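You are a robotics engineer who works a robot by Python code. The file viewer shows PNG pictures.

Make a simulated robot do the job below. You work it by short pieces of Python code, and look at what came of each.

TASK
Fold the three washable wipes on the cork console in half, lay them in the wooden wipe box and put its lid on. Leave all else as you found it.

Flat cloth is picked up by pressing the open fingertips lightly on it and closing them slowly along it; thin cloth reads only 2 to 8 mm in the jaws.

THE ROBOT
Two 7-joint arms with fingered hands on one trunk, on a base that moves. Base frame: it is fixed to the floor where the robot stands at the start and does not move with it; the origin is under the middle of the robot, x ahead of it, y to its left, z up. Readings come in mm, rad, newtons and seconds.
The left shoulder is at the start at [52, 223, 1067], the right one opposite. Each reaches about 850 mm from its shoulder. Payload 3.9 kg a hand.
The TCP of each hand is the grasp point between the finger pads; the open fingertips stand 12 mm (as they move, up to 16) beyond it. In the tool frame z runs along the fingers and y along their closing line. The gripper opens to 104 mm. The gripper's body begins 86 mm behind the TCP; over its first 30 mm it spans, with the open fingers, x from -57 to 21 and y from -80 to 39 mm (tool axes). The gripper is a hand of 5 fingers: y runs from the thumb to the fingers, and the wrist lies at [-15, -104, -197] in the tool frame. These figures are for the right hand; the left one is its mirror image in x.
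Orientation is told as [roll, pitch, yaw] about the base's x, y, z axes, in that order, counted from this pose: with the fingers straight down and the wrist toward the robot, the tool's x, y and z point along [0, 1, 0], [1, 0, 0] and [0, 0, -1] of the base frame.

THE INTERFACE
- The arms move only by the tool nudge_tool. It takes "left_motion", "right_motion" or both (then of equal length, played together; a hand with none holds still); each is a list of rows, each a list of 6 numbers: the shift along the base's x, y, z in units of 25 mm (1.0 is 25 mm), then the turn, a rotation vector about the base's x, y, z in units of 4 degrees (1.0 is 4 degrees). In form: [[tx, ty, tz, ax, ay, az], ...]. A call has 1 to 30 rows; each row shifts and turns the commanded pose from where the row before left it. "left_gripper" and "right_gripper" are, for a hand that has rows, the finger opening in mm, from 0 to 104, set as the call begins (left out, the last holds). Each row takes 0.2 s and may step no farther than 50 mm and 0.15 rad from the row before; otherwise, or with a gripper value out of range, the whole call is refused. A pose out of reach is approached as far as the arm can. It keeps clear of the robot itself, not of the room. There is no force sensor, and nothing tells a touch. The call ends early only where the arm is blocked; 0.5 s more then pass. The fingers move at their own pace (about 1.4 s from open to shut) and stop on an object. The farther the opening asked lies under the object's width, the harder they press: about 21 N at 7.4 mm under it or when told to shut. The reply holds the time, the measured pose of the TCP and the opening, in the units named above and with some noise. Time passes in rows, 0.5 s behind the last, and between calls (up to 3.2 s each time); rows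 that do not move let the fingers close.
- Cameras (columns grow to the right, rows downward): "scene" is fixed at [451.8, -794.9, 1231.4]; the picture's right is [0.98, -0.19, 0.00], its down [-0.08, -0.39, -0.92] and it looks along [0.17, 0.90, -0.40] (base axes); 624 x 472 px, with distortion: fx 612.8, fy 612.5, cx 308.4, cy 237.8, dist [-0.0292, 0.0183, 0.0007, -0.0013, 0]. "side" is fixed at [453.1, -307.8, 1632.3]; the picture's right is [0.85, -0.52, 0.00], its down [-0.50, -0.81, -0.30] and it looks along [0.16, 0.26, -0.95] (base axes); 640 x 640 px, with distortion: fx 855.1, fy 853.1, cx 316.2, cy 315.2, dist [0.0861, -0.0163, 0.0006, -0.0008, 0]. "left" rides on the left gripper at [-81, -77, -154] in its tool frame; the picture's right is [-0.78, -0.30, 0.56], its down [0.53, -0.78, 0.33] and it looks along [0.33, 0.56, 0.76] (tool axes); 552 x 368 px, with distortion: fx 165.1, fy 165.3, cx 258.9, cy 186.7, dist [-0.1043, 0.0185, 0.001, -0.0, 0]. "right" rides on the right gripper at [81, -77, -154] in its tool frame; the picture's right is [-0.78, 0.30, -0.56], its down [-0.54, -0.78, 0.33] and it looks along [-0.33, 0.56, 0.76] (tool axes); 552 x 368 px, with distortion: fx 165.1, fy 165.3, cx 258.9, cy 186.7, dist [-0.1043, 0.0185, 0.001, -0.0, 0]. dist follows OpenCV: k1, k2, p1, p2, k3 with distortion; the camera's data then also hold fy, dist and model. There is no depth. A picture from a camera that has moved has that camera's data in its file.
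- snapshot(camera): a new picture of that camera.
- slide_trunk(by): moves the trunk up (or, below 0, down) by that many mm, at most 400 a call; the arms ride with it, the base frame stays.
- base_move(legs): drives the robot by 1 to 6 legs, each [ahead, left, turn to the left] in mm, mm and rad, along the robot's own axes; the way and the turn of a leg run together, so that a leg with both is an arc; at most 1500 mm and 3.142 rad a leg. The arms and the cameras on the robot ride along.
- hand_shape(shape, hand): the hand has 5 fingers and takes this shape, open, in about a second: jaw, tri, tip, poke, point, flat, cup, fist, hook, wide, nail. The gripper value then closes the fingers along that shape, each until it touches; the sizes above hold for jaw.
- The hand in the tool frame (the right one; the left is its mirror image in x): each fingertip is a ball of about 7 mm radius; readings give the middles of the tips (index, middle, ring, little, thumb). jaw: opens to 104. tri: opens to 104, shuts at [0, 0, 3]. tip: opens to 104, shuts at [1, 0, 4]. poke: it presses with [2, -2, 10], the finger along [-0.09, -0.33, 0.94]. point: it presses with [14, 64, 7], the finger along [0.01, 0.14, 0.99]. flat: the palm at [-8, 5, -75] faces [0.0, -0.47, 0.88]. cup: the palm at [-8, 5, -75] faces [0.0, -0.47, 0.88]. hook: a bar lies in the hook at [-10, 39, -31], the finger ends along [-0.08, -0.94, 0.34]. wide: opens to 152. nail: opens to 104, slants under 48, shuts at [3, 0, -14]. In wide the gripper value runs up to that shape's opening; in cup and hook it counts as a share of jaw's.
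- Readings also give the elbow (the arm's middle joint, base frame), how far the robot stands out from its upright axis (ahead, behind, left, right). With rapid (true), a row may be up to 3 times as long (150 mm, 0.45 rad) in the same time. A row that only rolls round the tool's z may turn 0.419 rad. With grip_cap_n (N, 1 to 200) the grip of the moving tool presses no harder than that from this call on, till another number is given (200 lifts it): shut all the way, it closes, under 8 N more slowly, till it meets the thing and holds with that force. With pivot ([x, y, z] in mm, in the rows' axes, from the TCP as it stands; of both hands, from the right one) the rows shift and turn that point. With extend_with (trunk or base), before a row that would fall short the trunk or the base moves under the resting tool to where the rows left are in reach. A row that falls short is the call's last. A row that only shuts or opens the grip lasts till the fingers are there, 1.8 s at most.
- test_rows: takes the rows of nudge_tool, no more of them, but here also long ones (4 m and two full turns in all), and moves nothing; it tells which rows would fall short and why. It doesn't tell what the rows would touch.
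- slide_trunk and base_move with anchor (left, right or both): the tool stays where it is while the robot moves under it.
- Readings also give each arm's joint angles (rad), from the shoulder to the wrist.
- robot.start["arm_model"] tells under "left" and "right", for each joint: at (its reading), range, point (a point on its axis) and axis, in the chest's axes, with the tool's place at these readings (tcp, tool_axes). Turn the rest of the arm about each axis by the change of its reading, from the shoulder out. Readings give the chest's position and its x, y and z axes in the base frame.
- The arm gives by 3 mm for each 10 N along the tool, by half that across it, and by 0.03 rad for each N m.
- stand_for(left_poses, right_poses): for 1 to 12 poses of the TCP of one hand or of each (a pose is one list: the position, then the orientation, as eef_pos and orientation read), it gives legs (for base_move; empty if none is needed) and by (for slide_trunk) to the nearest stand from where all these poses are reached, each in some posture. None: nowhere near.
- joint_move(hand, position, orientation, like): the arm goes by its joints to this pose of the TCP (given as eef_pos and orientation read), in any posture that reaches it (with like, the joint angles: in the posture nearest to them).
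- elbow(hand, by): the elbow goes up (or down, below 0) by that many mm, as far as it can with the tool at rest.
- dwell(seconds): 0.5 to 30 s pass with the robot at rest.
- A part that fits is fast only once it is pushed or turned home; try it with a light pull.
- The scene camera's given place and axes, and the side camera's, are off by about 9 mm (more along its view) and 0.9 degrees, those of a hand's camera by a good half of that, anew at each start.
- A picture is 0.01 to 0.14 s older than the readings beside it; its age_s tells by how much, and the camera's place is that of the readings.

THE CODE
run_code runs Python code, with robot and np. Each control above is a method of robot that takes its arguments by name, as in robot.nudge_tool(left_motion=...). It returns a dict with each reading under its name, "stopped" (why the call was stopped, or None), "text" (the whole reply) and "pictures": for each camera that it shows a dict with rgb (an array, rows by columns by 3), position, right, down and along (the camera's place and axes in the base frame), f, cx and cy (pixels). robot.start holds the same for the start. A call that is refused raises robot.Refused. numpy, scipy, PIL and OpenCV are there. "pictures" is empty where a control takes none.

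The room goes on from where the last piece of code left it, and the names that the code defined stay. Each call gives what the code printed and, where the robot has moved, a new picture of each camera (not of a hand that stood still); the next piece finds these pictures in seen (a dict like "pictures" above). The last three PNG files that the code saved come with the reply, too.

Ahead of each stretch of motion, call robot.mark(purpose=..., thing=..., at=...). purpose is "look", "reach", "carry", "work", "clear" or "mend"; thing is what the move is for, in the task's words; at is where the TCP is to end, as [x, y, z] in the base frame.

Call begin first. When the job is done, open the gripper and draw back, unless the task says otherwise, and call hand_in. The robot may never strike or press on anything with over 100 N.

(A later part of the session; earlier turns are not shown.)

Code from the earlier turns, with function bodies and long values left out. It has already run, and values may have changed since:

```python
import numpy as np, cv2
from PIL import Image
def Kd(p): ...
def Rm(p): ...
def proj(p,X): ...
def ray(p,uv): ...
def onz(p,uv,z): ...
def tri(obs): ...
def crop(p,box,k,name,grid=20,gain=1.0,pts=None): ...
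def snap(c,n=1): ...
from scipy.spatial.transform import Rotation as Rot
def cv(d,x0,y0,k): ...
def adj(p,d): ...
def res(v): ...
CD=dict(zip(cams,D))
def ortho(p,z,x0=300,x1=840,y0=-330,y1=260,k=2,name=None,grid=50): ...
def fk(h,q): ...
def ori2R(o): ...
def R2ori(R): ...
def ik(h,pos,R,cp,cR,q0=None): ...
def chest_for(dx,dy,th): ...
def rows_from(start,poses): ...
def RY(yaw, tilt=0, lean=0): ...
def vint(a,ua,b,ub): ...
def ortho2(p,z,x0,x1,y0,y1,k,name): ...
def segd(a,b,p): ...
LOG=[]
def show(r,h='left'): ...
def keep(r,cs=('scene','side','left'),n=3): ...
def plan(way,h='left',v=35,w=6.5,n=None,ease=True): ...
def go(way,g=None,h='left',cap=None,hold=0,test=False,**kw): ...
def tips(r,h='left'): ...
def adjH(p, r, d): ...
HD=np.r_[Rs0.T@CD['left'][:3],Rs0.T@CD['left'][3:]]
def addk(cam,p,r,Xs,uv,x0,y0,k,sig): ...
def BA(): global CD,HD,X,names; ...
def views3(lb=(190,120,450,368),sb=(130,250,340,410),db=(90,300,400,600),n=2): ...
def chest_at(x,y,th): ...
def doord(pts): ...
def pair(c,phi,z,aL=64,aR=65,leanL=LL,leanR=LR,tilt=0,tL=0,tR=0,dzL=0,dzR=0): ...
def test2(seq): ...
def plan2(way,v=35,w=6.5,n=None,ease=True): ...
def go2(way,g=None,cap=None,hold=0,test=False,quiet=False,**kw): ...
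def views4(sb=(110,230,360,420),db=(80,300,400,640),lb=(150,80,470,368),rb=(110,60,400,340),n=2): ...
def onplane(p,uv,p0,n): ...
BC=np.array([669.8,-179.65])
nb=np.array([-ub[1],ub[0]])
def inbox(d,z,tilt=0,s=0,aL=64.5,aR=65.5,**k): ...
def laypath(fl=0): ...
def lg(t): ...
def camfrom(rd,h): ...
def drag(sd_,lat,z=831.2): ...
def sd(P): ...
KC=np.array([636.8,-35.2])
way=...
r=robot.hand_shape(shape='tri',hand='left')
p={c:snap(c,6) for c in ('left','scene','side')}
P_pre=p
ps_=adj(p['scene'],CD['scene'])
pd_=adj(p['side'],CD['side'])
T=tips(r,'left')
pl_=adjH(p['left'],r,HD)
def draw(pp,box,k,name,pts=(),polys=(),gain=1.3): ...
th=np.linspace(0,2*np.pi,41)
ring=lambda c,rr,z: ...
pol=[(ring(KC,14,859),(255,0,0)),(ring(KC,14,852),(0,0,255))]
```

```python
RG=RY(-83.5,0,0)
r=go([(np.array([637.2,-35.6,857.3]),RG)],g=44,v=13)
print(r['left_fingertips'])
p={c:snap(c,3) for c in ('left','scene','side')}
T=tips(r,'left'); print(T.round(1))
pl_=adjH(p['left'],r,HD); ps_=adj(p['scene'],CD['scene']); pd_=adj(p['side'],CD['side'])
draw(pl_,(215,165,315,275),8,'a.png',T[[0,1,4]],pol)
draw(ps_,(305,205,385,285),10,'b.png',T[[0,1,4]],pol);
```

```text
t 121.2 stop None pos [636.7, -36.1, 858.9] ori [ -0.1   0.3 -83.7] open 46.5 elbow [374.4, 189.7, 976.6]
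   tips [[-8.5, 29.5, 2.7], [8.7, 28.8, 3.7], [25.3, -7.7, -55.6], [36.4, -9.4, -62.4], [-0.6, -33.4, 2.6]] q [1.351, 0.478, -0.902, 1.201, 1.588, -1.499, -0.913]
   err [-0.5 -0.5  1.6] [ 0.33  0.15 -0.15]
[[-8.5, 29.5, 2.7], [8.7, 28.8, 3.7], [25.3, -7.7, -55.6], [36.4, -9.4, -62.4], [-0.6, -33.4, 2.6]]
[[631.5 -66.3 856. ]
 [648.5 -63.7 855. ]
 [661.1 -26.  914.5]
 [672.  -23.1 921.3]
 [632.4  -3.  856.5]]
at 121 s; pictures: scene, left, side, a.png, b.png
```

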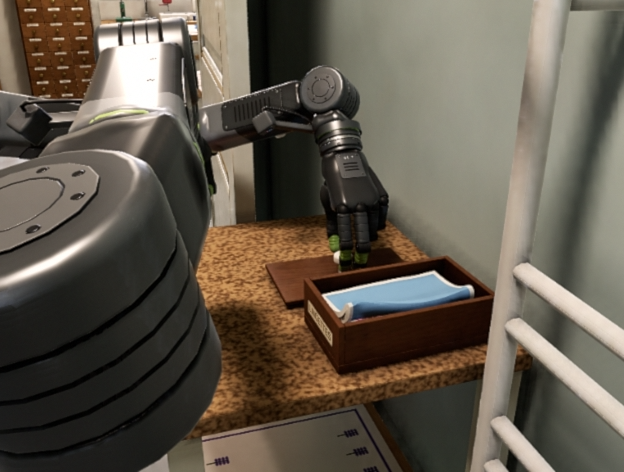

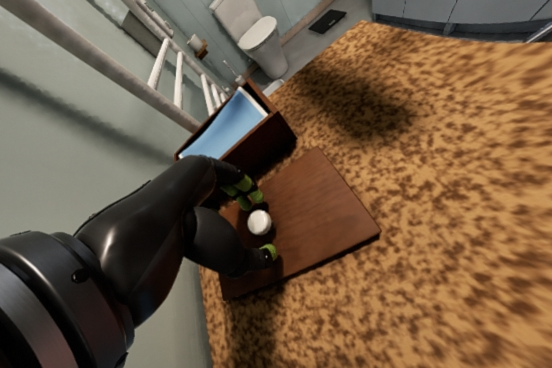

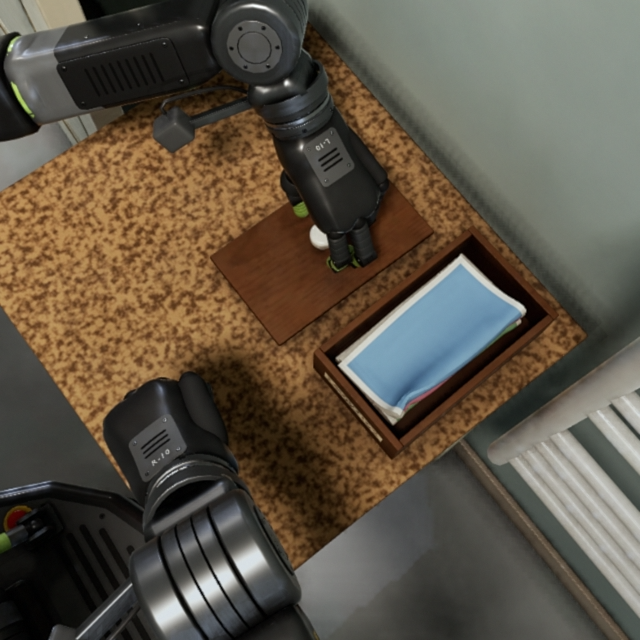

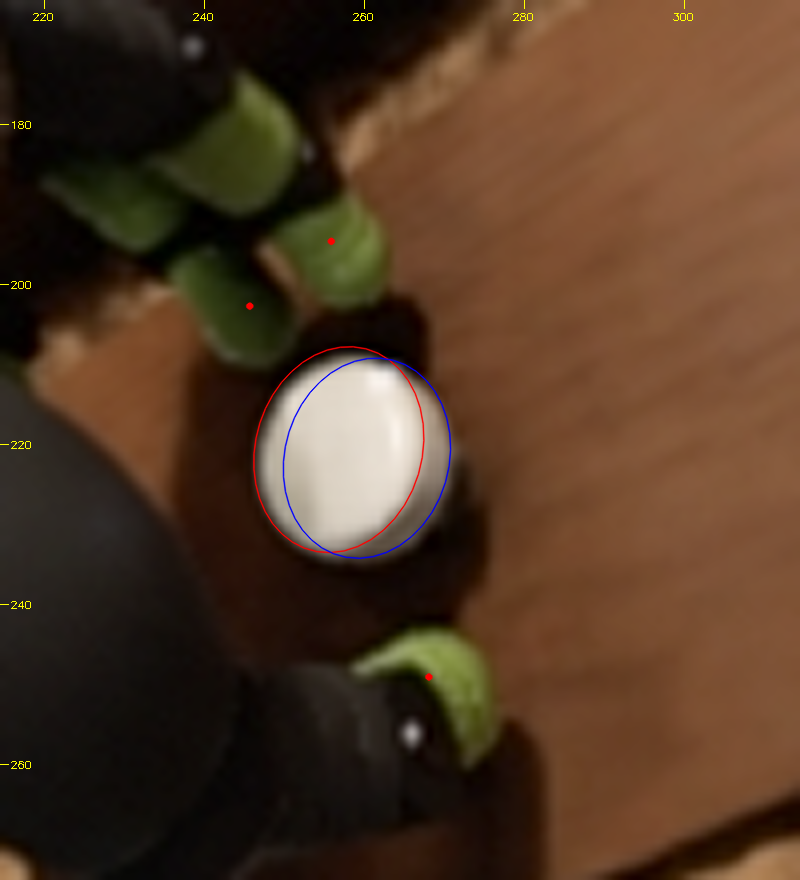

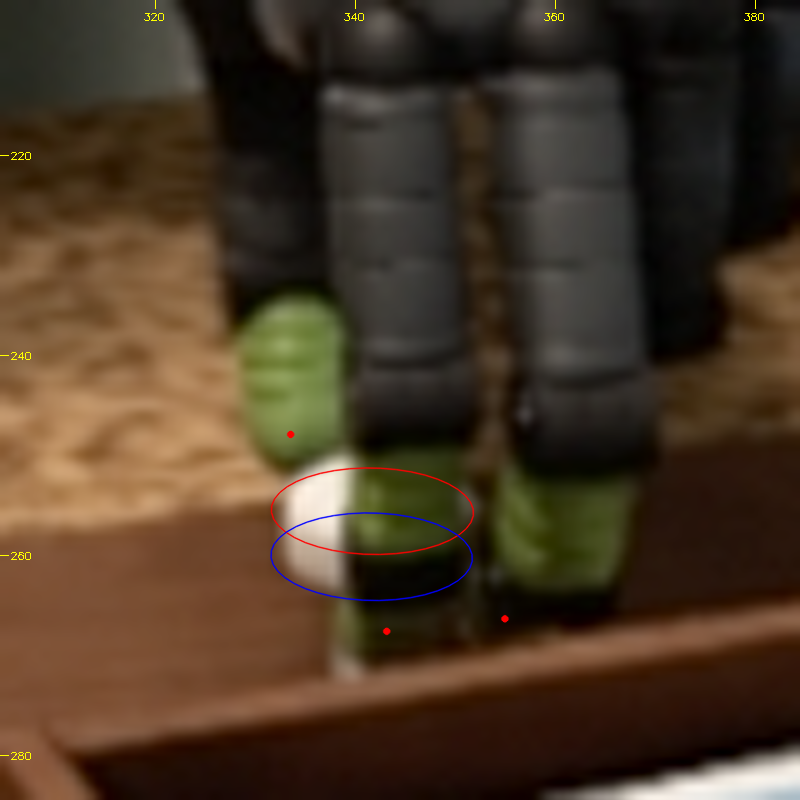

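```python
r=go([(np.array([637.2,-35.4,855.8]),RG)],g=0,cap=16,n=1,hold=2)
print(r['left_fingertips'])
p={c:snap(c,3) for c in ('left','scene','side')}
P_grip=p; r_grip=r
T=tips(r,'left'); print(T.round(1))
pl_=adjH(p['left'],r,HD); ps_=adj(p['scene'],CD['scene']); pd_=adj(p['side'],CD['side'])
draw(pl_,(215,165,315,275),8,'a.png',T[[0,1,4]],pol);
```

```text
t 122.4 stop None pos [637.9, -36.0, 858.0] ori [ -0.1   0.3 -83.7] open 18.0 elbow [371.3, 189.8, 972.4]
   tips [[-9.9, 15.5, 4.8], [8.5, 18.0, 3.7], [25.3, -6.9, -55.2], [35.7, -7.7, -61.0], [0.2, -20.4, 2.8]] q [1.349, 0.478, -0.901, 1.201, 1.588, -1.497, -0.915]
   err [ 0.7 -0.6  2.2] [ 0.33  0.15 -0.15]
[[-9.9, 15.5, 4.8], [8.5, 18.0, 3.7], [25.3, -6.9, -55.2], [35.7, -7.7, -61.0], [0.2, -20.4, 2.8]]
[[629.8 -52.5 853.1]
 [648.3 -52.9 854.2]
 [662.4 -26.7 913.2]
 [672.7 -24.7 919. ]
 [635.8 -15.7 855.3]]
at 122 s; pictures: scene, left, side, a.png
```

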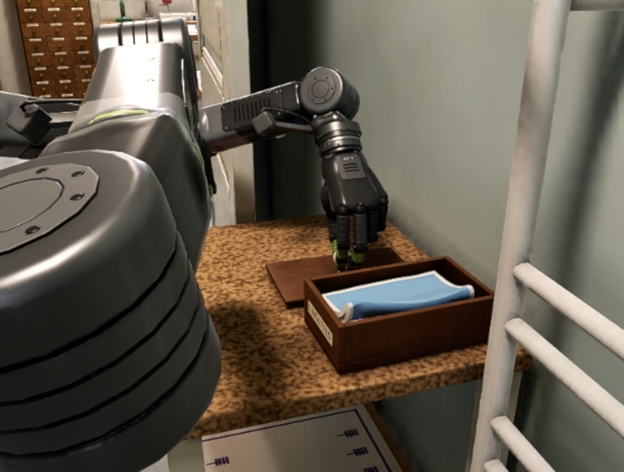

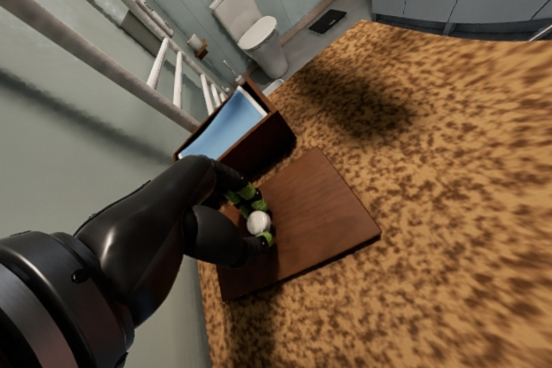

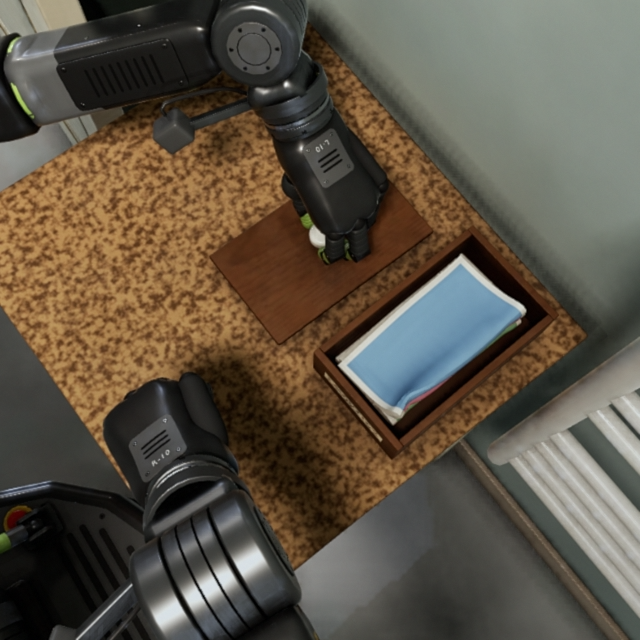

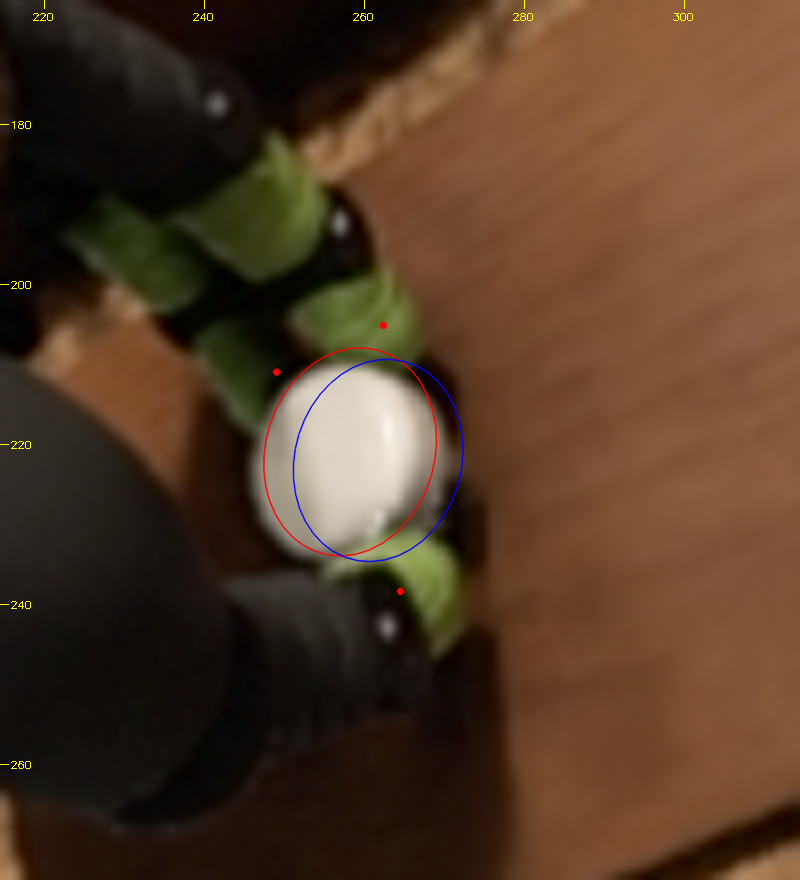

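```python
from scipy.ndimage import map_coordinates, gaussian_filter
from scipy.optimize import least_squares
def rectpts(pose,L,W,dz=0):
    # pose: x,y,z,yaw,rx(about long axis),ry(about short axis) deg -> 4 corners: (-,+),(+,+),(+,-),(-,-)
    R=Rot.from_euler('ZYX',[pose[3],pose[5],pose[4]],degrees=True).as_matrix()
    return np.array(pose[:3])+np.array([[-L/2,W/2,dz],[L/2,W/2,dz],[L/2,-W/2,dz],[-L/2,-W/2,dz]])@R.T
def edgepts(pp,A,B,t0=.05,t1=.95,n=30,rng=3.5,sign=0,wt=(.3,.5,.2)):
    g=gaussian_filter(pp['rgb'].astype(float)@np.array(wt),.5)
    out=[]
    for t in np.linspace(t0,t1,n):
        uv=proj(pp,np.array([A+(B-A)*t,A+(B-A)*(t+.01)])); d=uv[1]-uv[0]; d/=np.linalg.norm(d); nn=np.array([-d[1],d[0]])
        s=np.arange(-rng,rng+.01,.1)
        pr=np.mean([map_coordinates(g,[(uv[0]+a*d+s[:,None]*nn)[:,1],(uv[0]+a*d+s[:,None]*nn)[:,0]],order=3,prefilter=False) for a in np.linspace(-2.5,2.5,7)],0)
        gr=np.gradient(pr,.1); m=np.abs(gr) if sign==0 else sign*gr
        i=np.argmax(m)
        if 0<i<len(s)-1: out.append((t,uv[0]+s[i]*nn,s[i],gr[i]))
    return out
def rectpoly(pose,L,W,dz=0,n=12):
    C=rectpts(pose,L,W,dz); return np.vstack([np.linspace(C[i],C[(i+1)%4],n) for i in range(4)])
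BOX=[BC[0],BC[1],883,8.3,0,0]; LID=[636.8,-35.2,834,6.5,0,0]
pre={c:adj(P_pre[c],CD[c]) for c in ('side','scene')}
for cam in ('side','scene'):
  for nm,pose in (('box',BOX),('lid',LID)):
    C=rectpts(pose,195,115)
    for i in range(4):
        e=edgepts(pre[cam],C[i],C[(i+1)%4],n=12)
        print(cam,nm,i,' '.join('%.1f(%d)'%(x[2],x[3]) for x in e))
pl=[(rectpoly(BOX,195,115),(255,0,0)),(rectpoly(BOX,182,102),(0,255,0)),(rectpoly(LID,195,115),(0,0,255))]
draw(pre['side'],(200,140,570,470),4,'c.png',(),pl,gain=1.5)
draw(pre['scene'],(255,235,505,385),6,'b.png',(),pl,gain=1.8);
```

```text
side box 0 -3.4(-11) -1.6(-3) -3.1(-11) -2.1(-7) -0.5(-3) -2.3(-4) -1.6(-2) -3.4(-6) -1.0(-7) -2.7(-6)
side box 1 -1.0(-6) -2.7(-11) -1.0(-12) -2.7(4) -1.8(-6) -1.4(-4) -1.2(-12) -2.9(5) -1.4(-13)
side box 2 -1.7(-27) -3.1(-18) -0.3(6) -0.5(8) -0.6(8) -0.9(9)
side box 3 -0.6(15) -0.7(14) -0.7(15) -0.8(14) -0.8(15) -0.9(15) -1.0(14) -1.0(14) -1.1(15) -1.1(16) -1.1(17) -1.1(16)
side lid 0 -0.9(-20) -1.2(-10) -0.9(-21) -0.8(-19) -0.8(-20) -0.8(-14) 3.2(0)
side lid 1 -1.8(1) 2.4(7) -1.3(-13) -1.8(-11) -1.4(-16) -1.6(-13) -1.2(-19) -2.4(-12) -1.4(-16)
side lid 2 1.0(13) 0.8(15) 0.9(14) 0.8(15) -1.2(-18) -1.3(-16) 0.9(15) 0.7(15) 0.7(18) 0.6(17) 0.7(15) -1.5(-19)
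side lid 3 -1.4(-23) -1.3(-20) -1.3(-20) -1.4(-18) -1.3(-16) -1.2(-21) -1.4(-13) -1.5(-16) -3.3(-15) -1.4(-18) -1.3(-9) -1.1(-29)
scene box 0 2.8(-12) 2.9(-27) 3.0(-26) 2.9(-27) 2.8(-24) 2.9(-24) 0.0(26) 2.8(-26) 2.8(-26) 2.8(-21) 2.8(-25) 2.7(-27)
scene box 1 3.1(-22) 3.1(-21) 3.2(-21) 3.2(-20) 3.2(-20) 3.2(-20) -0.3(-22) -0.4(-22) -0.3(-21) -0.4(-20) -0.4(-19) 0.3(-14)
scene box 2 2.3(-12) 2.4(-25) 2.5(-23) -1.0(23) -1.1(17) -1.1(20) -1.1(19) -1.3(22) 2.6(-26) 3.0(-25) 2.9(18)
scene box 3 0.2(17) 0.1(15) 0.2(16) 0.1(16) 0.0(16) -0.1(16) -0.1(18) -0.1(18) 0.1(12)
scene lid 0 0.0(-16) -0.2(-18) -0.1(-29) -0.3(-23) 0.1(-27) 0.0(-19) -2.0(17) -2.7(47) 0.3(12) 0.7(-3) 0.0(-9) 0.4(-5)
scene lid 1 -3.1(-8) -0.3(-6) -0.3(6) 2.5(-8) -2.3(-7) 3.3(27) -1.9(-5)
scene lid 2 2.8(27) 2.5(26) 3.2(-85) 2.4(-90) 3.2(4) -0.2(10) -0.4(27)
scene lid 3 -1.5(-24) 0.7(23) 0.7(23) 0.8(22) 0.8(23) 0.7(21) 0.7(23) 0.8(24) 0.8(23) -1.4(-27) -1.1(-27) -0.7(-20)
at 122 s; pictures: c.png, b.png
```

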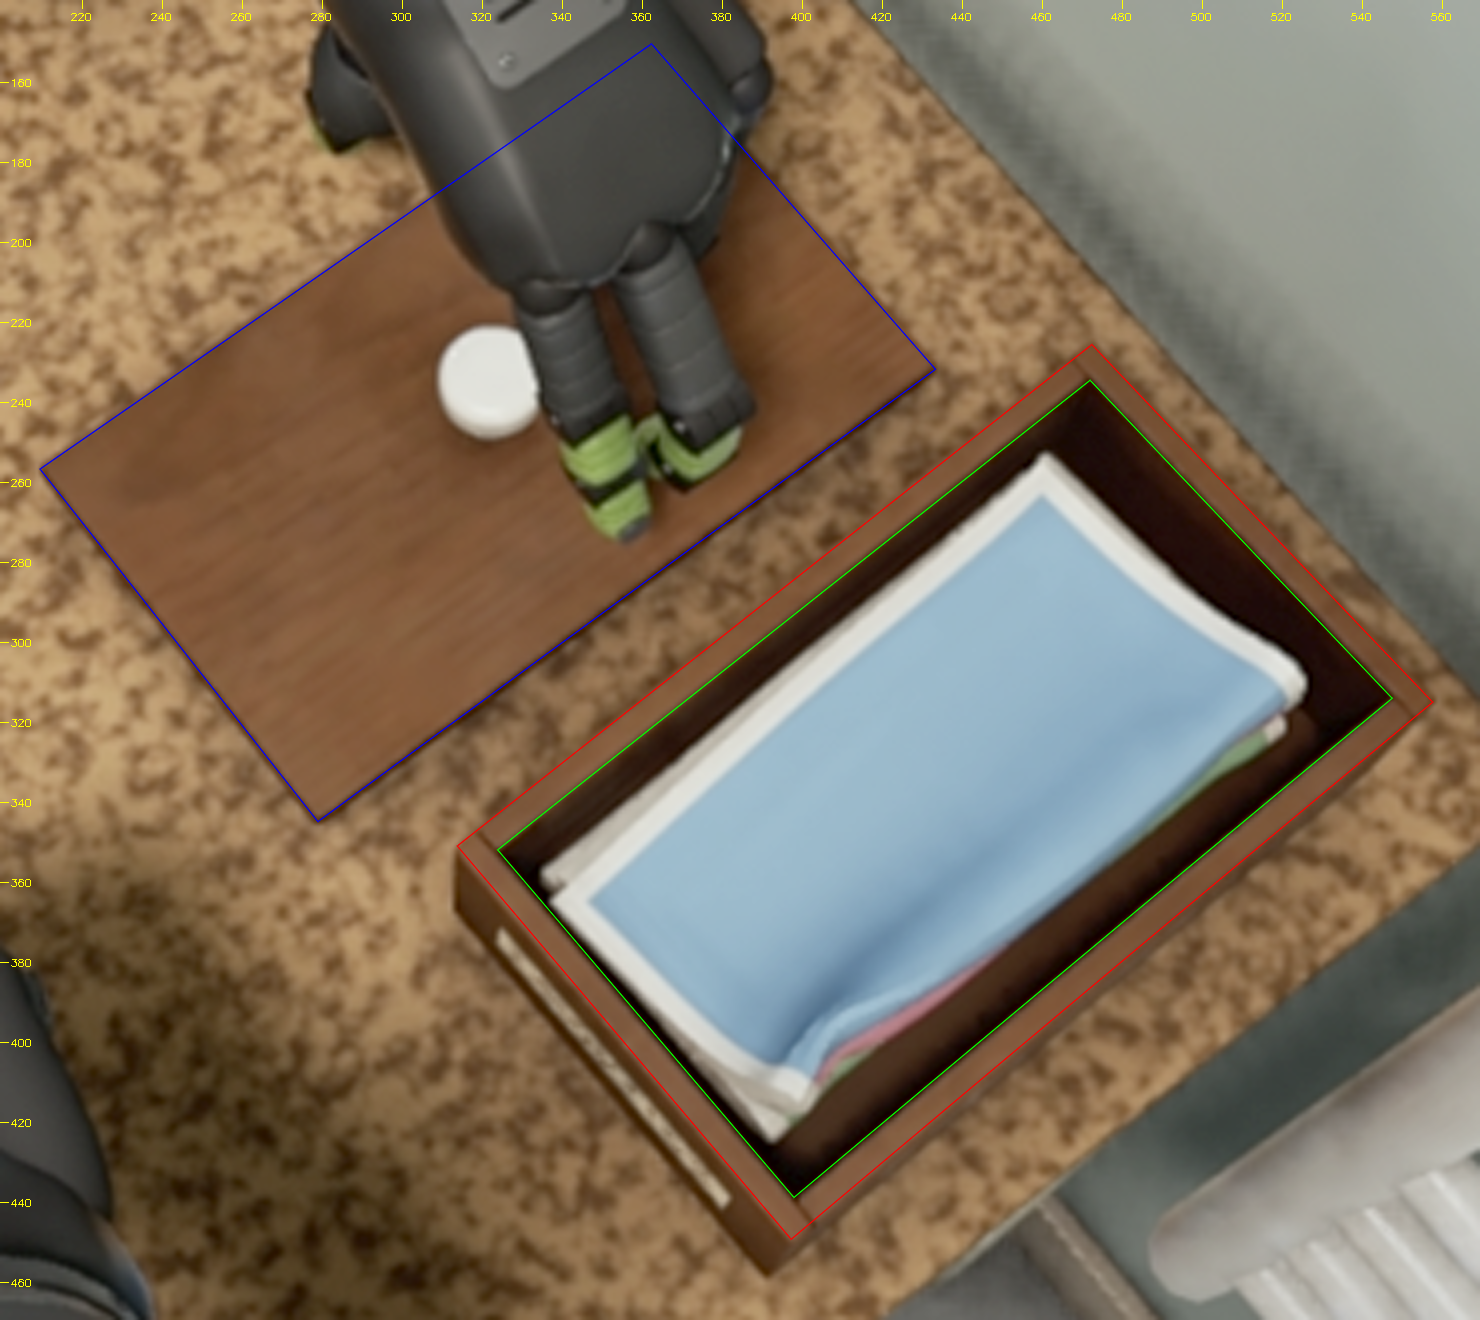

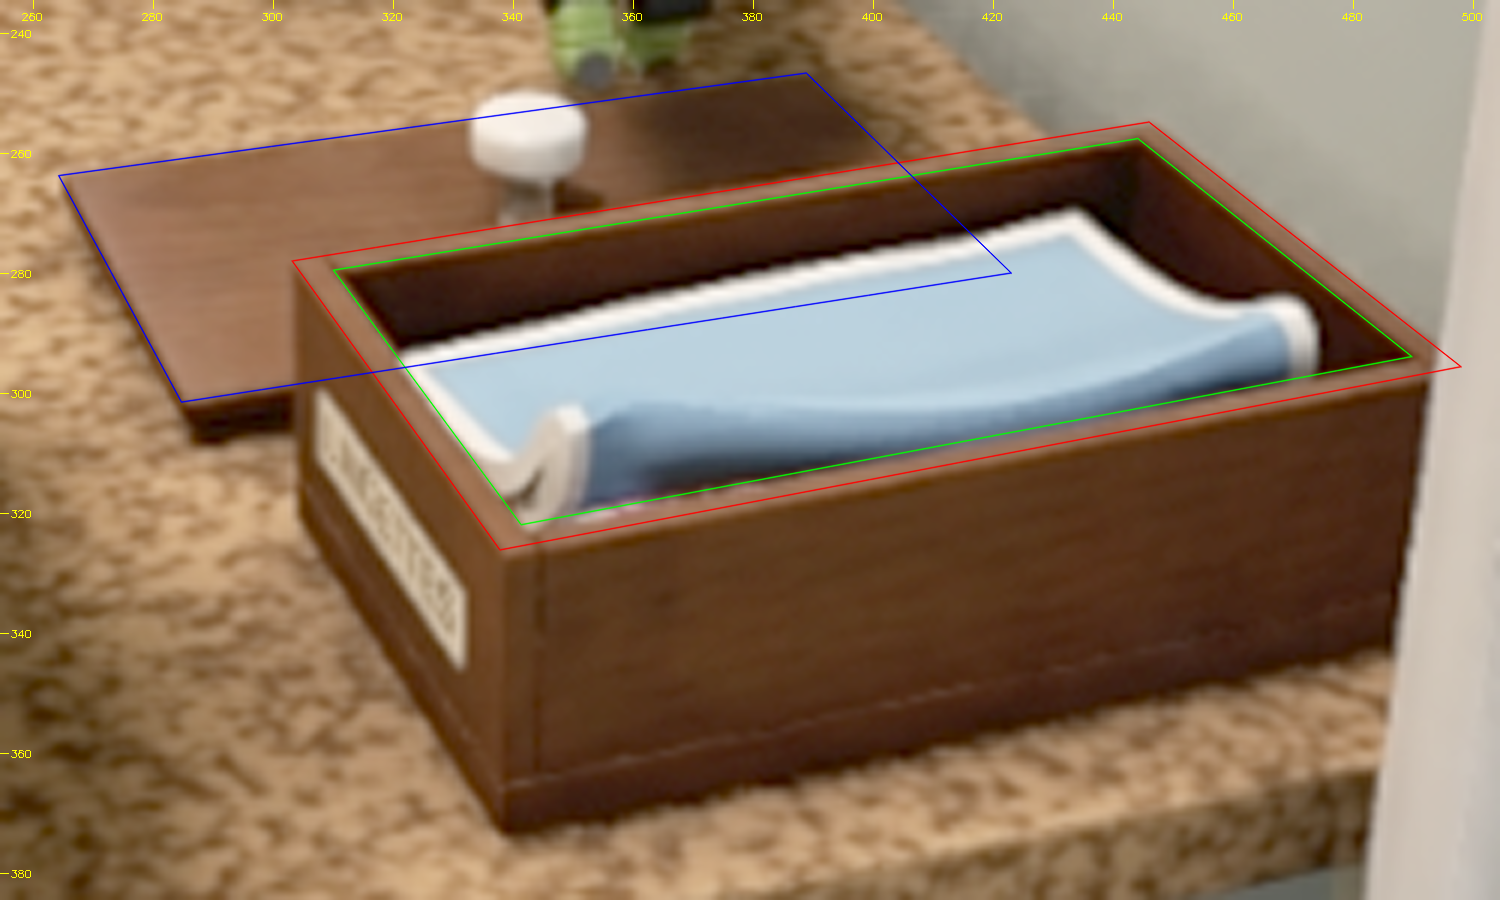

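```python
def fitrect(spec,pose,L,W,free=(0,1,2,3),fitLW=True,it=2,verbose=True):
    # spec: list of (pic, edge index, t0,t1, sign, dz[, rng])
    x=np.r_[pose,L,W].astype(float); idx=list(free)+([6,7] if fitLW else [])
    for _ in range(it):
        obs=[]
        for sp in spec:
            pp,i,t0,t1,sg,dz=sp[:6]; rng=sp[6] if len(sp)>6 else 2.5
            C=rectpts(x[:6],x[6],x[7],dz)
            obs.append((pp,i,dz,edgepts(pp,C[i],C[(i+1)%4],t0,t1,n=max(5,int(24*(t1-t0))),rng=rng,sign=sg)))
        def f(v,split=False):
            y=x.copy(); y[idx]=v; res=[]
            for pp,i,dz,e in obs:
                if not e: res.append(np.zeros(0)); continue
                C=rectpts(y[:6],y[6],y[7],dz); A,B=C[i],C[(i+1)%4]
                ts=np.array([q[0] for q in e]); U=np.array([q[1] for q in e])
                u0=proj(pp,A+(B-A)*ts[:,None]); u1=proj(pp,A+(B-A)*(ts[:,None]+.01)); d=u1-u0; d/=np.linalg.norm(d,axis=1)[:,None]
                res.append((U-u0)[:,0]*-d[:,1]+(U-u0)[:,1]*d[:,0])
            return res if split else np.concatenate(res)
        s=least_squares(f,x[idx],loss='soft_l1',f_scale=.25); x[idx]=s.x
    if verbose:
        print('fit',x.round(2))
        for (pp,i,dz,e),q in zip(obs,f(x[idx],True)): print('   edge',i,len(q),(np.median(q).round(2),q.std().round(2)) if len(q) else '')
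    return x
S_,C_=pre['side'],pre['scene']
bx_side=fitrect([(S_,i,.08,.92,-1,0) for i in range(4)],BOX,182,102,free=(0,1,3))
bx_both=fitrect([(S_,i,.08,.92,-1,0) for i in range(4)]+[(C_,0,.08,.92,-1,0),(C_,1,.08,.92,-1,0),(C_,2,.02,.1,-1,0),(C_,2,.3,.7,-1,0),(C_,3,.65,.95,-1,0)],BOX,182,102,free=(0,1,2,3))
ld=fitrect([(S_,0,.05,.45,-1,0),(S_,1,.45,.95,-1,0),(S_,2,.05,.95,-1,0),(S_,3,.05,.95,-1,0)],LID,195,115,free=(0,1,3))
ld2=fitrect([(adj(P_grip['side'],CD['side']),*a) for a in [(0,.05,.45,-1,0),(1,.45,.95,-1,0),(2,.05,.95,-1,0),(3,.05,.95,-1,0)]],LID,195,115,free=(0,1,3))
```

```text
fit [ 669.72 -179.7   883.      8.52    0.      0.    183.38  102.78]
   edge 0 20 (np.float64(-0.01), np.float64(0.06))
   edge 1 20 (np.float64(0.0), np.float64(0.05))
   edge 2 20 (np.float64(0.0), np.float64(0.03))
   edge 3 20 (np.float64(-0.0), np.float64(0.06))
fit [ 670.02 -179.59  882.27    8.49    0.      0.    183.59  102.92]
   edge 0 20 (np.float64(-0.0), np.float64(0.08))
   edge 1 20 (np.float64(0.11), np.float64(0.06))
   edge 2 20 (np.float64(0.08), np.float64(0.06))
   edge 3 20 (np.float64(-0.01), np.float64(0.06))
   edge 0 20 (np.float64(-0.01), np.float64(0.07))
   edge 1 20 (np.float64(-0.2), np.float64(0.04))
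   edge 2 5 (np.float64(-0.2), np.float64(0.07))
   edge 2 9 (np.float64(-0.29), np.float64(0.17))
   edge 3 6 (np.float64(1.1), np.float64(0.11))
fit [636.93 -35.45 834.     6.52   0.     0.   197.94 117.33]
   edge 0 9 (np.float64(-0.06), np.float64(0.19))
   edge 1 10 (np.float64(0.07), np.float64(0.34))
   edge 2 21 (np.float64(0.01), np.float64(0.15))
   edge 3 21 (np.float64(0.01), np.float64(0.45))
fit [636.81 -34.68 834.     6.51   0.     0.   197.96 117.29]
   edge 0 7 (np.float64(-0.05), np.float64(0.12))
   edge 1 10 (np.float64(0.09), np.float64(0.34))
   edge 2 21 (np.float64(0.01), np.float64(0.09))
   edge 3 21 (np.float64(0.01), np.float64(0.45))
at 122 s; pictures: none, as the robot has not moved
```

```python
RL_=RY(-81.5,0,0)
T0=np.array([670.2,-180.4])
H=np.r_[T0+nb*12,934]
way=[(np.array([637.2,-35.4,880]),RG),(np.array([639,-42,924]),RY(-83.3)),(np.array([652,-95,944]),RY(-82.5)),(H,RL_)]
ps=plan(way,'left',v=20)
print(np.array([q[0] for q in ps]).round())
t=go(way,v=20,test=True)
```

```text
[[ 637.  -35.  865.]
 [ 637.  -35.  876.]
 [ 637.  -36.  890.]
 [ 638.  -38.  907.]
 [ 639.  -41.  922.]
 [ 641.  -50.  931.]
 [ 645.  -67.  939.]
 [ 650.  -88.  944.]
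 [ 654. -105.  944.]
 [ 658. -121.  944.]
 [ 661. -135.  942.]
 [ 664. -149.  940.]
 [ 667. -160.  937.]
 [ 668. -169.  934.]]
14 every row is in reach
left fingertips at the last pose, as now bent (base frame): [[662.0, -185.0, 930.0], [680.0, -184.0, 931.0], [692.0, -158.0, 990.0], [703.0, -156.0, 996.0], [666.0, -149.0, 932.0]]
at 122 s; pictures: scene, side
```

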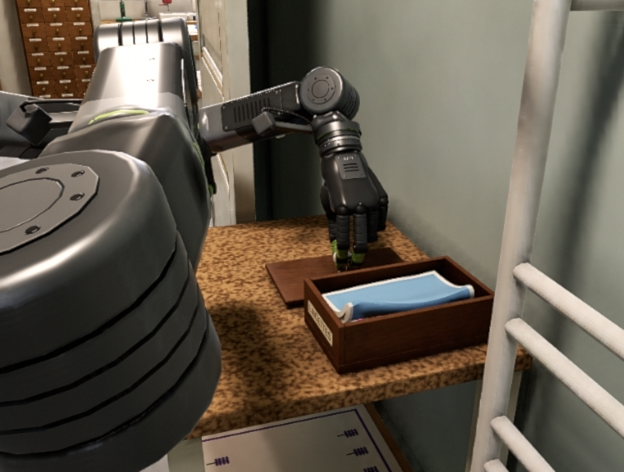

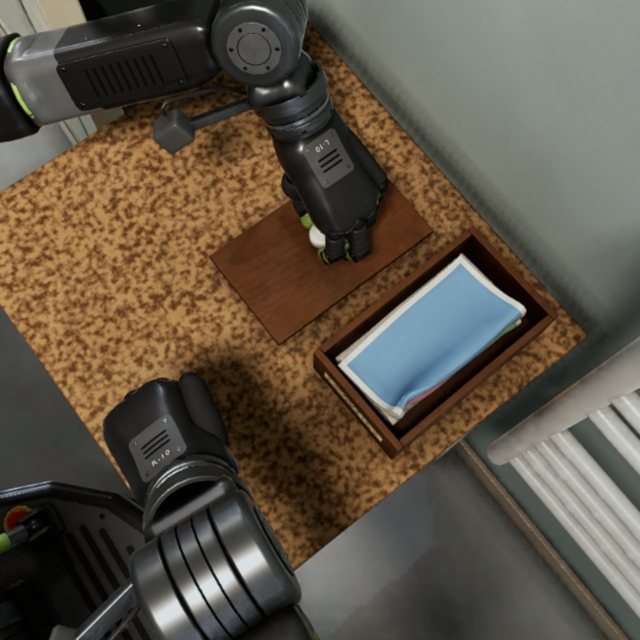

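```python
robot.mark(purpose='carry',thing='lid onto the wipe box',at=[670.2,-180.4,911.0])
r=go(way,v=20)
p={c:snap(c,6) for c in ('left','scene','side')}
P_h1=p; r_h1=r
pl_=adjH(p['left'],r,HD); ps_=adj(p['scene'],CD['scene']); pd_=adj(p['side'],CD['side'])
BOX=[669.85,-179.65,882.5,8.5,0,0]
tcp=np.array(r['left_eef_pos'])
L1=[tcp[0]-1.1,tcp[1]+1.3,tcp[2]-24,8.5,0,0]
pl=[(rectpoly(BOX,196,116),(255,0,0)),(rectpoly(L1,196,116),(0,0,255))]
draw(pd_,(290,180,590,470),4,'c.png',(),pl,gain=1.5)
draw(ps_,(275,205,515,385),6,'b.png',(),pl,gain=1.8)
draw(pl_,(190,110,440,340),5,'a.png',(),pl,gain=1.8);
```

```text
t 125.7 stop None pos [668.3, -167.5, 934.8] ori [  0.1   0.3 -81.6] open 17.5 elbow [421.4, 82.5, 1029.7]
   tips [[-9.7, 13.9, 3.5], [8.9, 15.3, 3.7], [26.0, -5.0, -66.0], [36.8, -5.2, -70.9], [0.1, -17.2, 2.9]] q [1.573, 0.141, -0.948, 0.942, 1.522, -1.485, -0.75]
   err [-0.2  1.   0.8] [ 0.35 -0.01 -0.15]
at 126 s; pictures: scene, left, side, c.png, b.png, a.png
```

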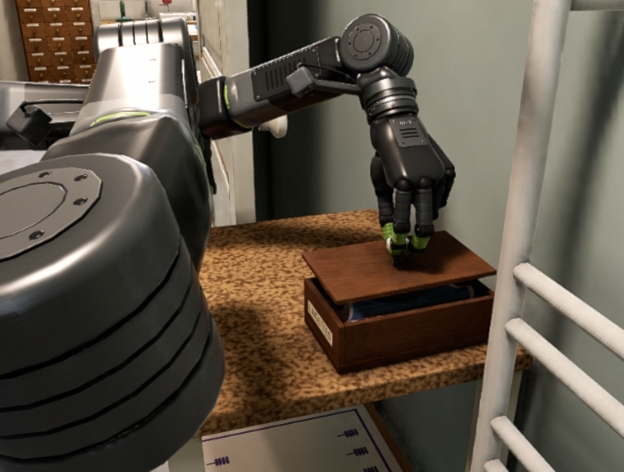

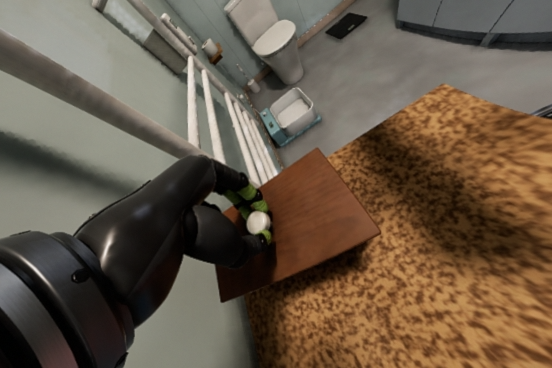

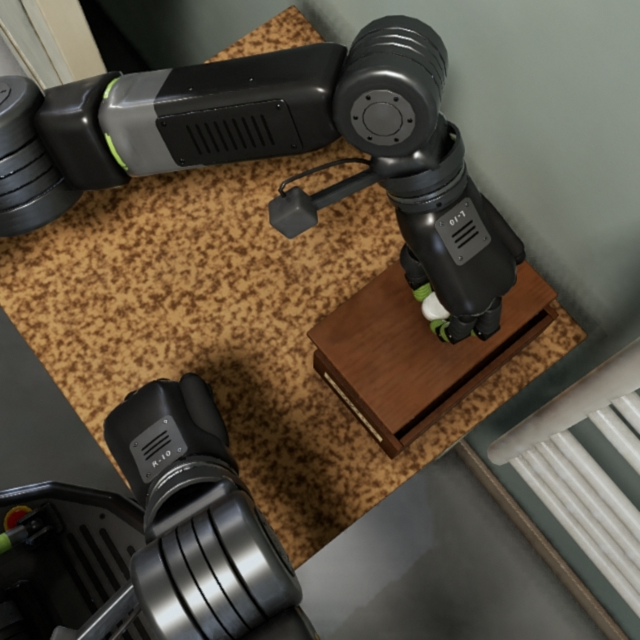

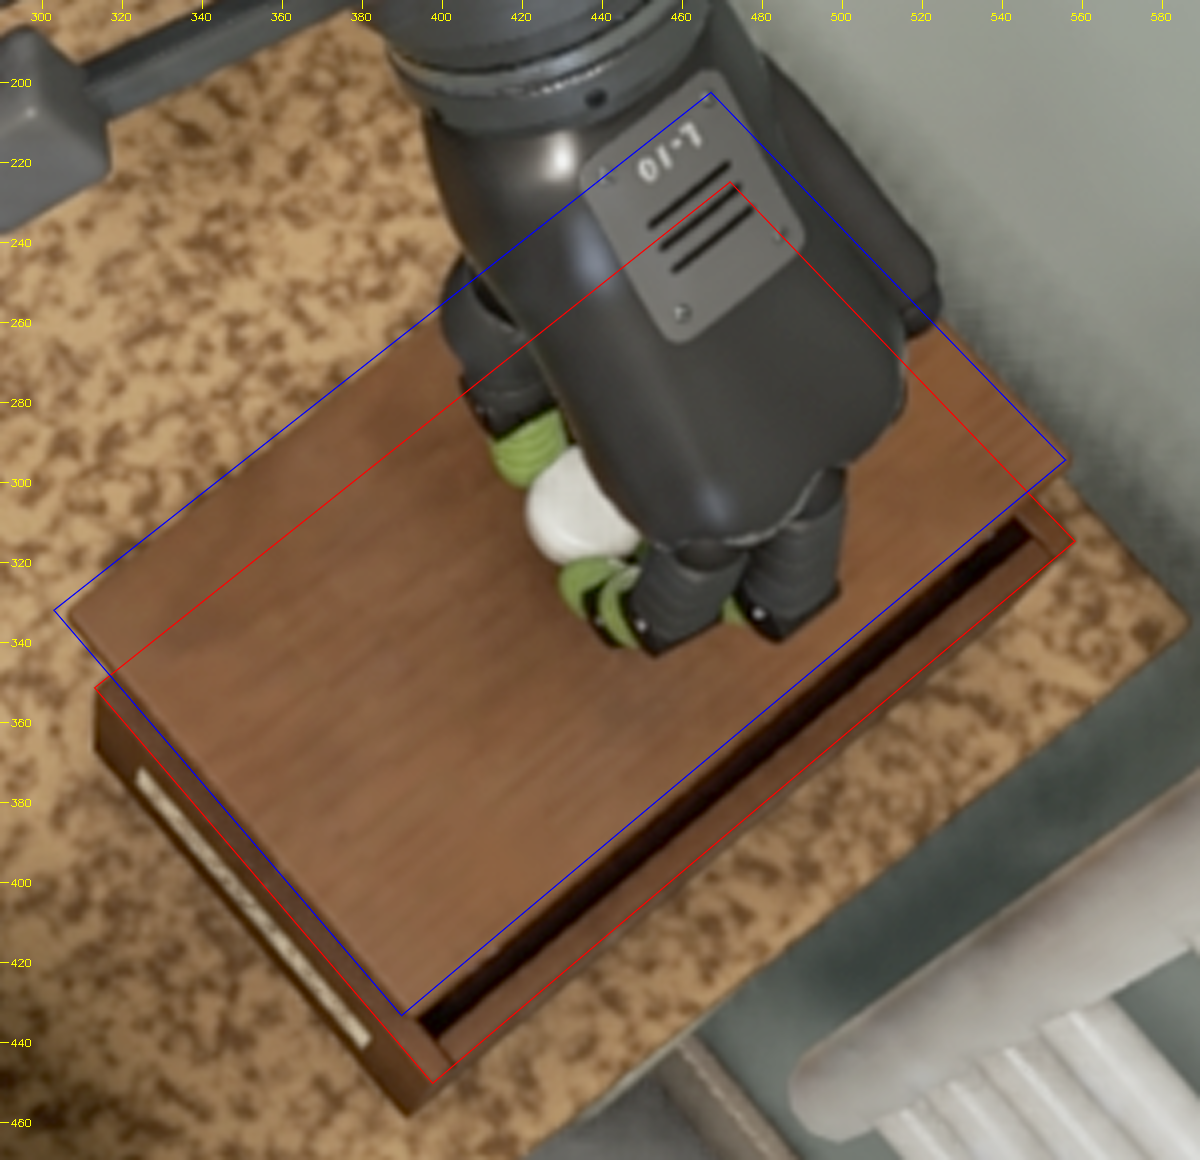

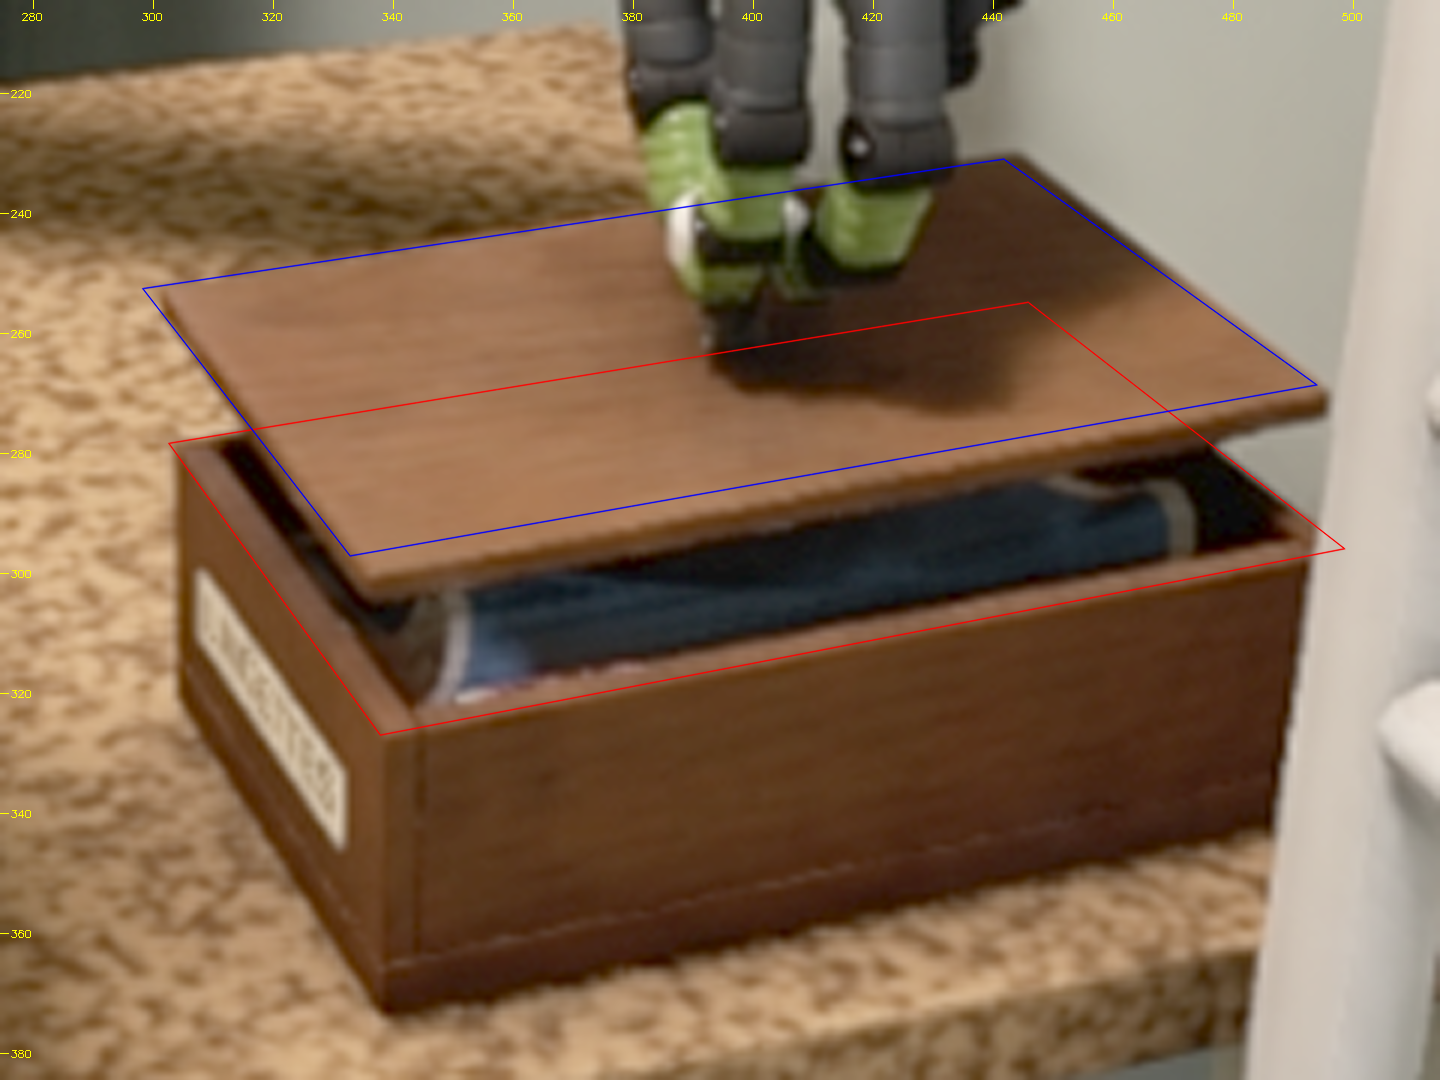

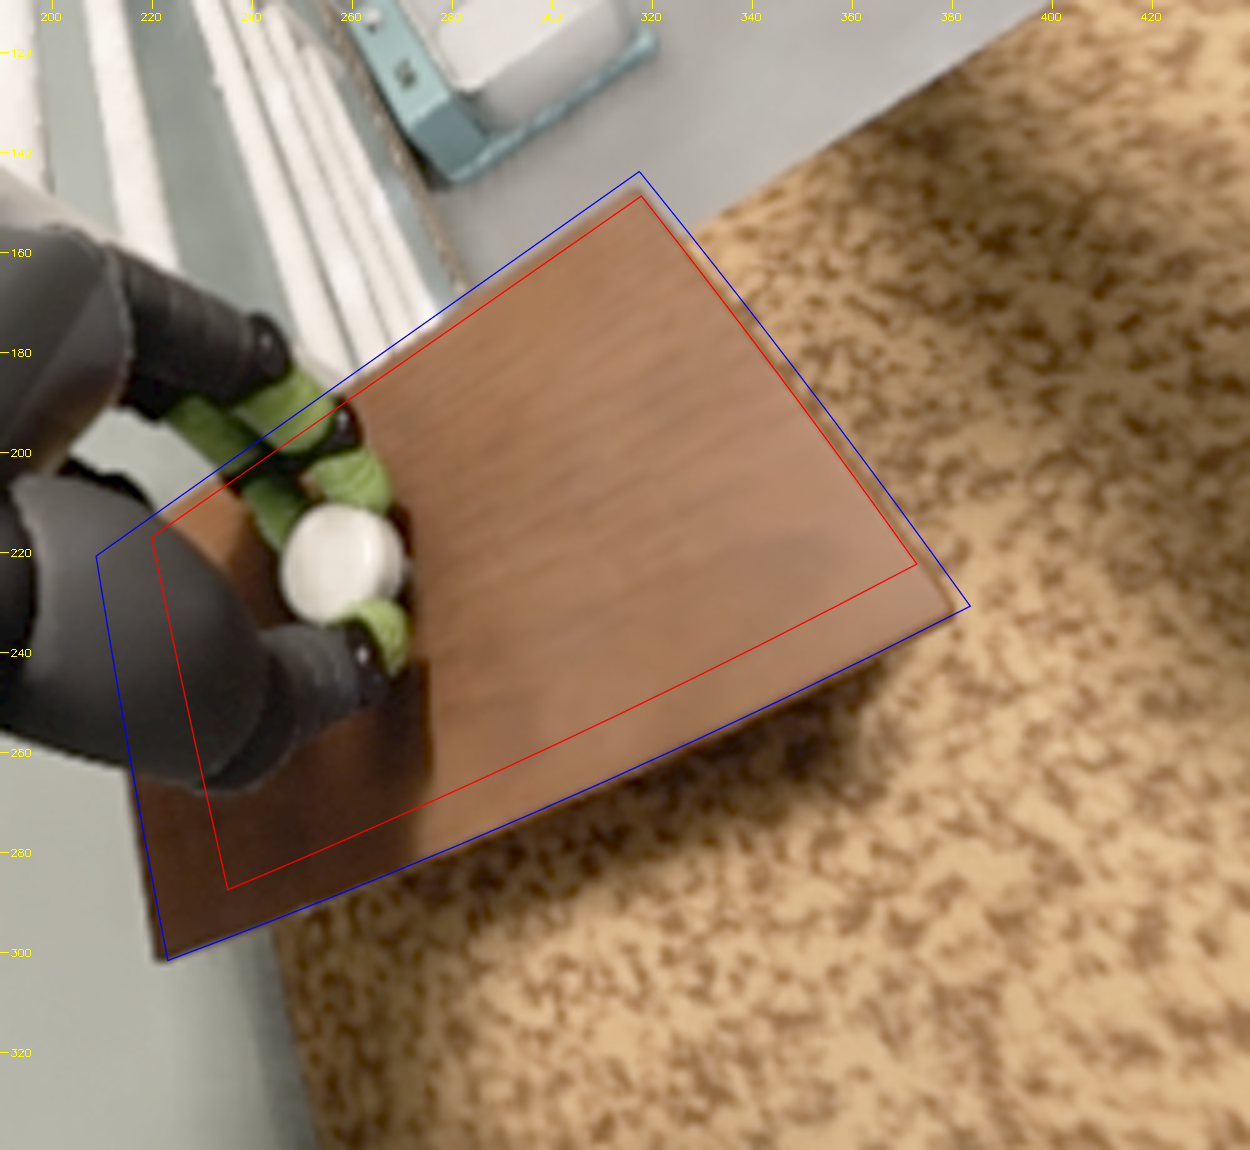

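```python
def lidspec(S_,C_,r0=2.0):
    return [(S_,0,.05,.5,-1,0,r0),(S_,1,.68,.95,-1,0,r0),(S_,2,.12,.95,1,0,r0),(S_,3,.05,.95,1,0,r0),
            (C_,0,.05,.5,-1,0,r0),(C_,0,.92,.98,-1,0,r0),(C_,1,.05,.95,-1,0,r0),(C_,2,.05,.95,1,0,r0),(C_,3,.05,.95,1,0,r0)]
L1g=[L1[0]+2.5,L1[1]-0.5,L1[2]-1,8.5,1,-0.5]
x1=fitrect(lidspec(pd_,ps_),L1g,195.5,115.5,free=range(6),fitLW=False,it=3)
x2=fitrect(lidspec(pd_,ps_),x1[:6],195.5,115.5,free=range(6),fitLW=True,it=2)
print(sd(x1[:3]),sd(x2[:3]))
pl=[(rectpoly(x2[:6],x2[6],x2[7]),(0,0,255)),(rectpoly(x2[:6],x2[6],x2[7],-6),(0,255,255)),(rectpoly(x2[:6],180,100,-12),(255,0,255))]
draw(pd_,(290,240,590,470),5,'c.png',(),pl[:2],gain=1.5)
draw(ps_,(285,220,505,340),8,'b.png',(),pl,gain=2.2);
```

```text
fit [ 6.6938e+02 -1.6796e+02  9.1058e+02  8.4900e+00  2.3900e+00 -6.7000e-01
  1.9550e+02  1.1550e+02]
   edge 0 9 (np.float64(-0.82), np.float64(0.14))
   edge 1 3 (np.float64(-1.46), np.float64(0.16))
   edge 2 19 (np.float64(-0.09), np.float64(0.12))
   edge 3 21 (np.float64(-0.42), np.float64(0.17))
   edge 0 1 (np.float64(0.92), np.float64(0.0))
   edge 0 5 (np.float64(0.46), np.float64(0.08))
   edge 1 21 (np.float64(-0.09), np.float64(0.24))
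   edge 2 21 (np.float64(-0.11), np.float64(0.13))
   edge 3 19 (np.float64(0.49), np.float64(0.55))
fit [ 6.6999e+02 -1.6741e+02  9.1029e+02  8.6400e+00  2.1000e+00 -2.2000e-01
  1.9735e+02  1.1644e+02]
   edge 0 10 (np.float64(0.03), np.float64(0.44))
   edge 1 3 (np.float64(-0.15), np.float64(0.8))
   edge 2 19 (np.float64(0.08), np.float64(0.12))
   edge 3 21 (np.float64(-0.21), np.float64(0.19))
   edge 0 1 (np.float64(1.23), np.float64(0.0))
   edge 0 5 (np.float64(-0.0), np.float64(0.08))
   edge 1 21 (np.float64(0.01), np.float64(0.1))
   edge 2 21 (np.float64(-0.01), np.float64(0.35))
   edge 3 17 (np.float64(0.58), np.float64(0.21))
(1.3, 39.4, 910.6) (2.0, 38.9, 910.3)
at 126 s; pictures: c.png, b.png
```

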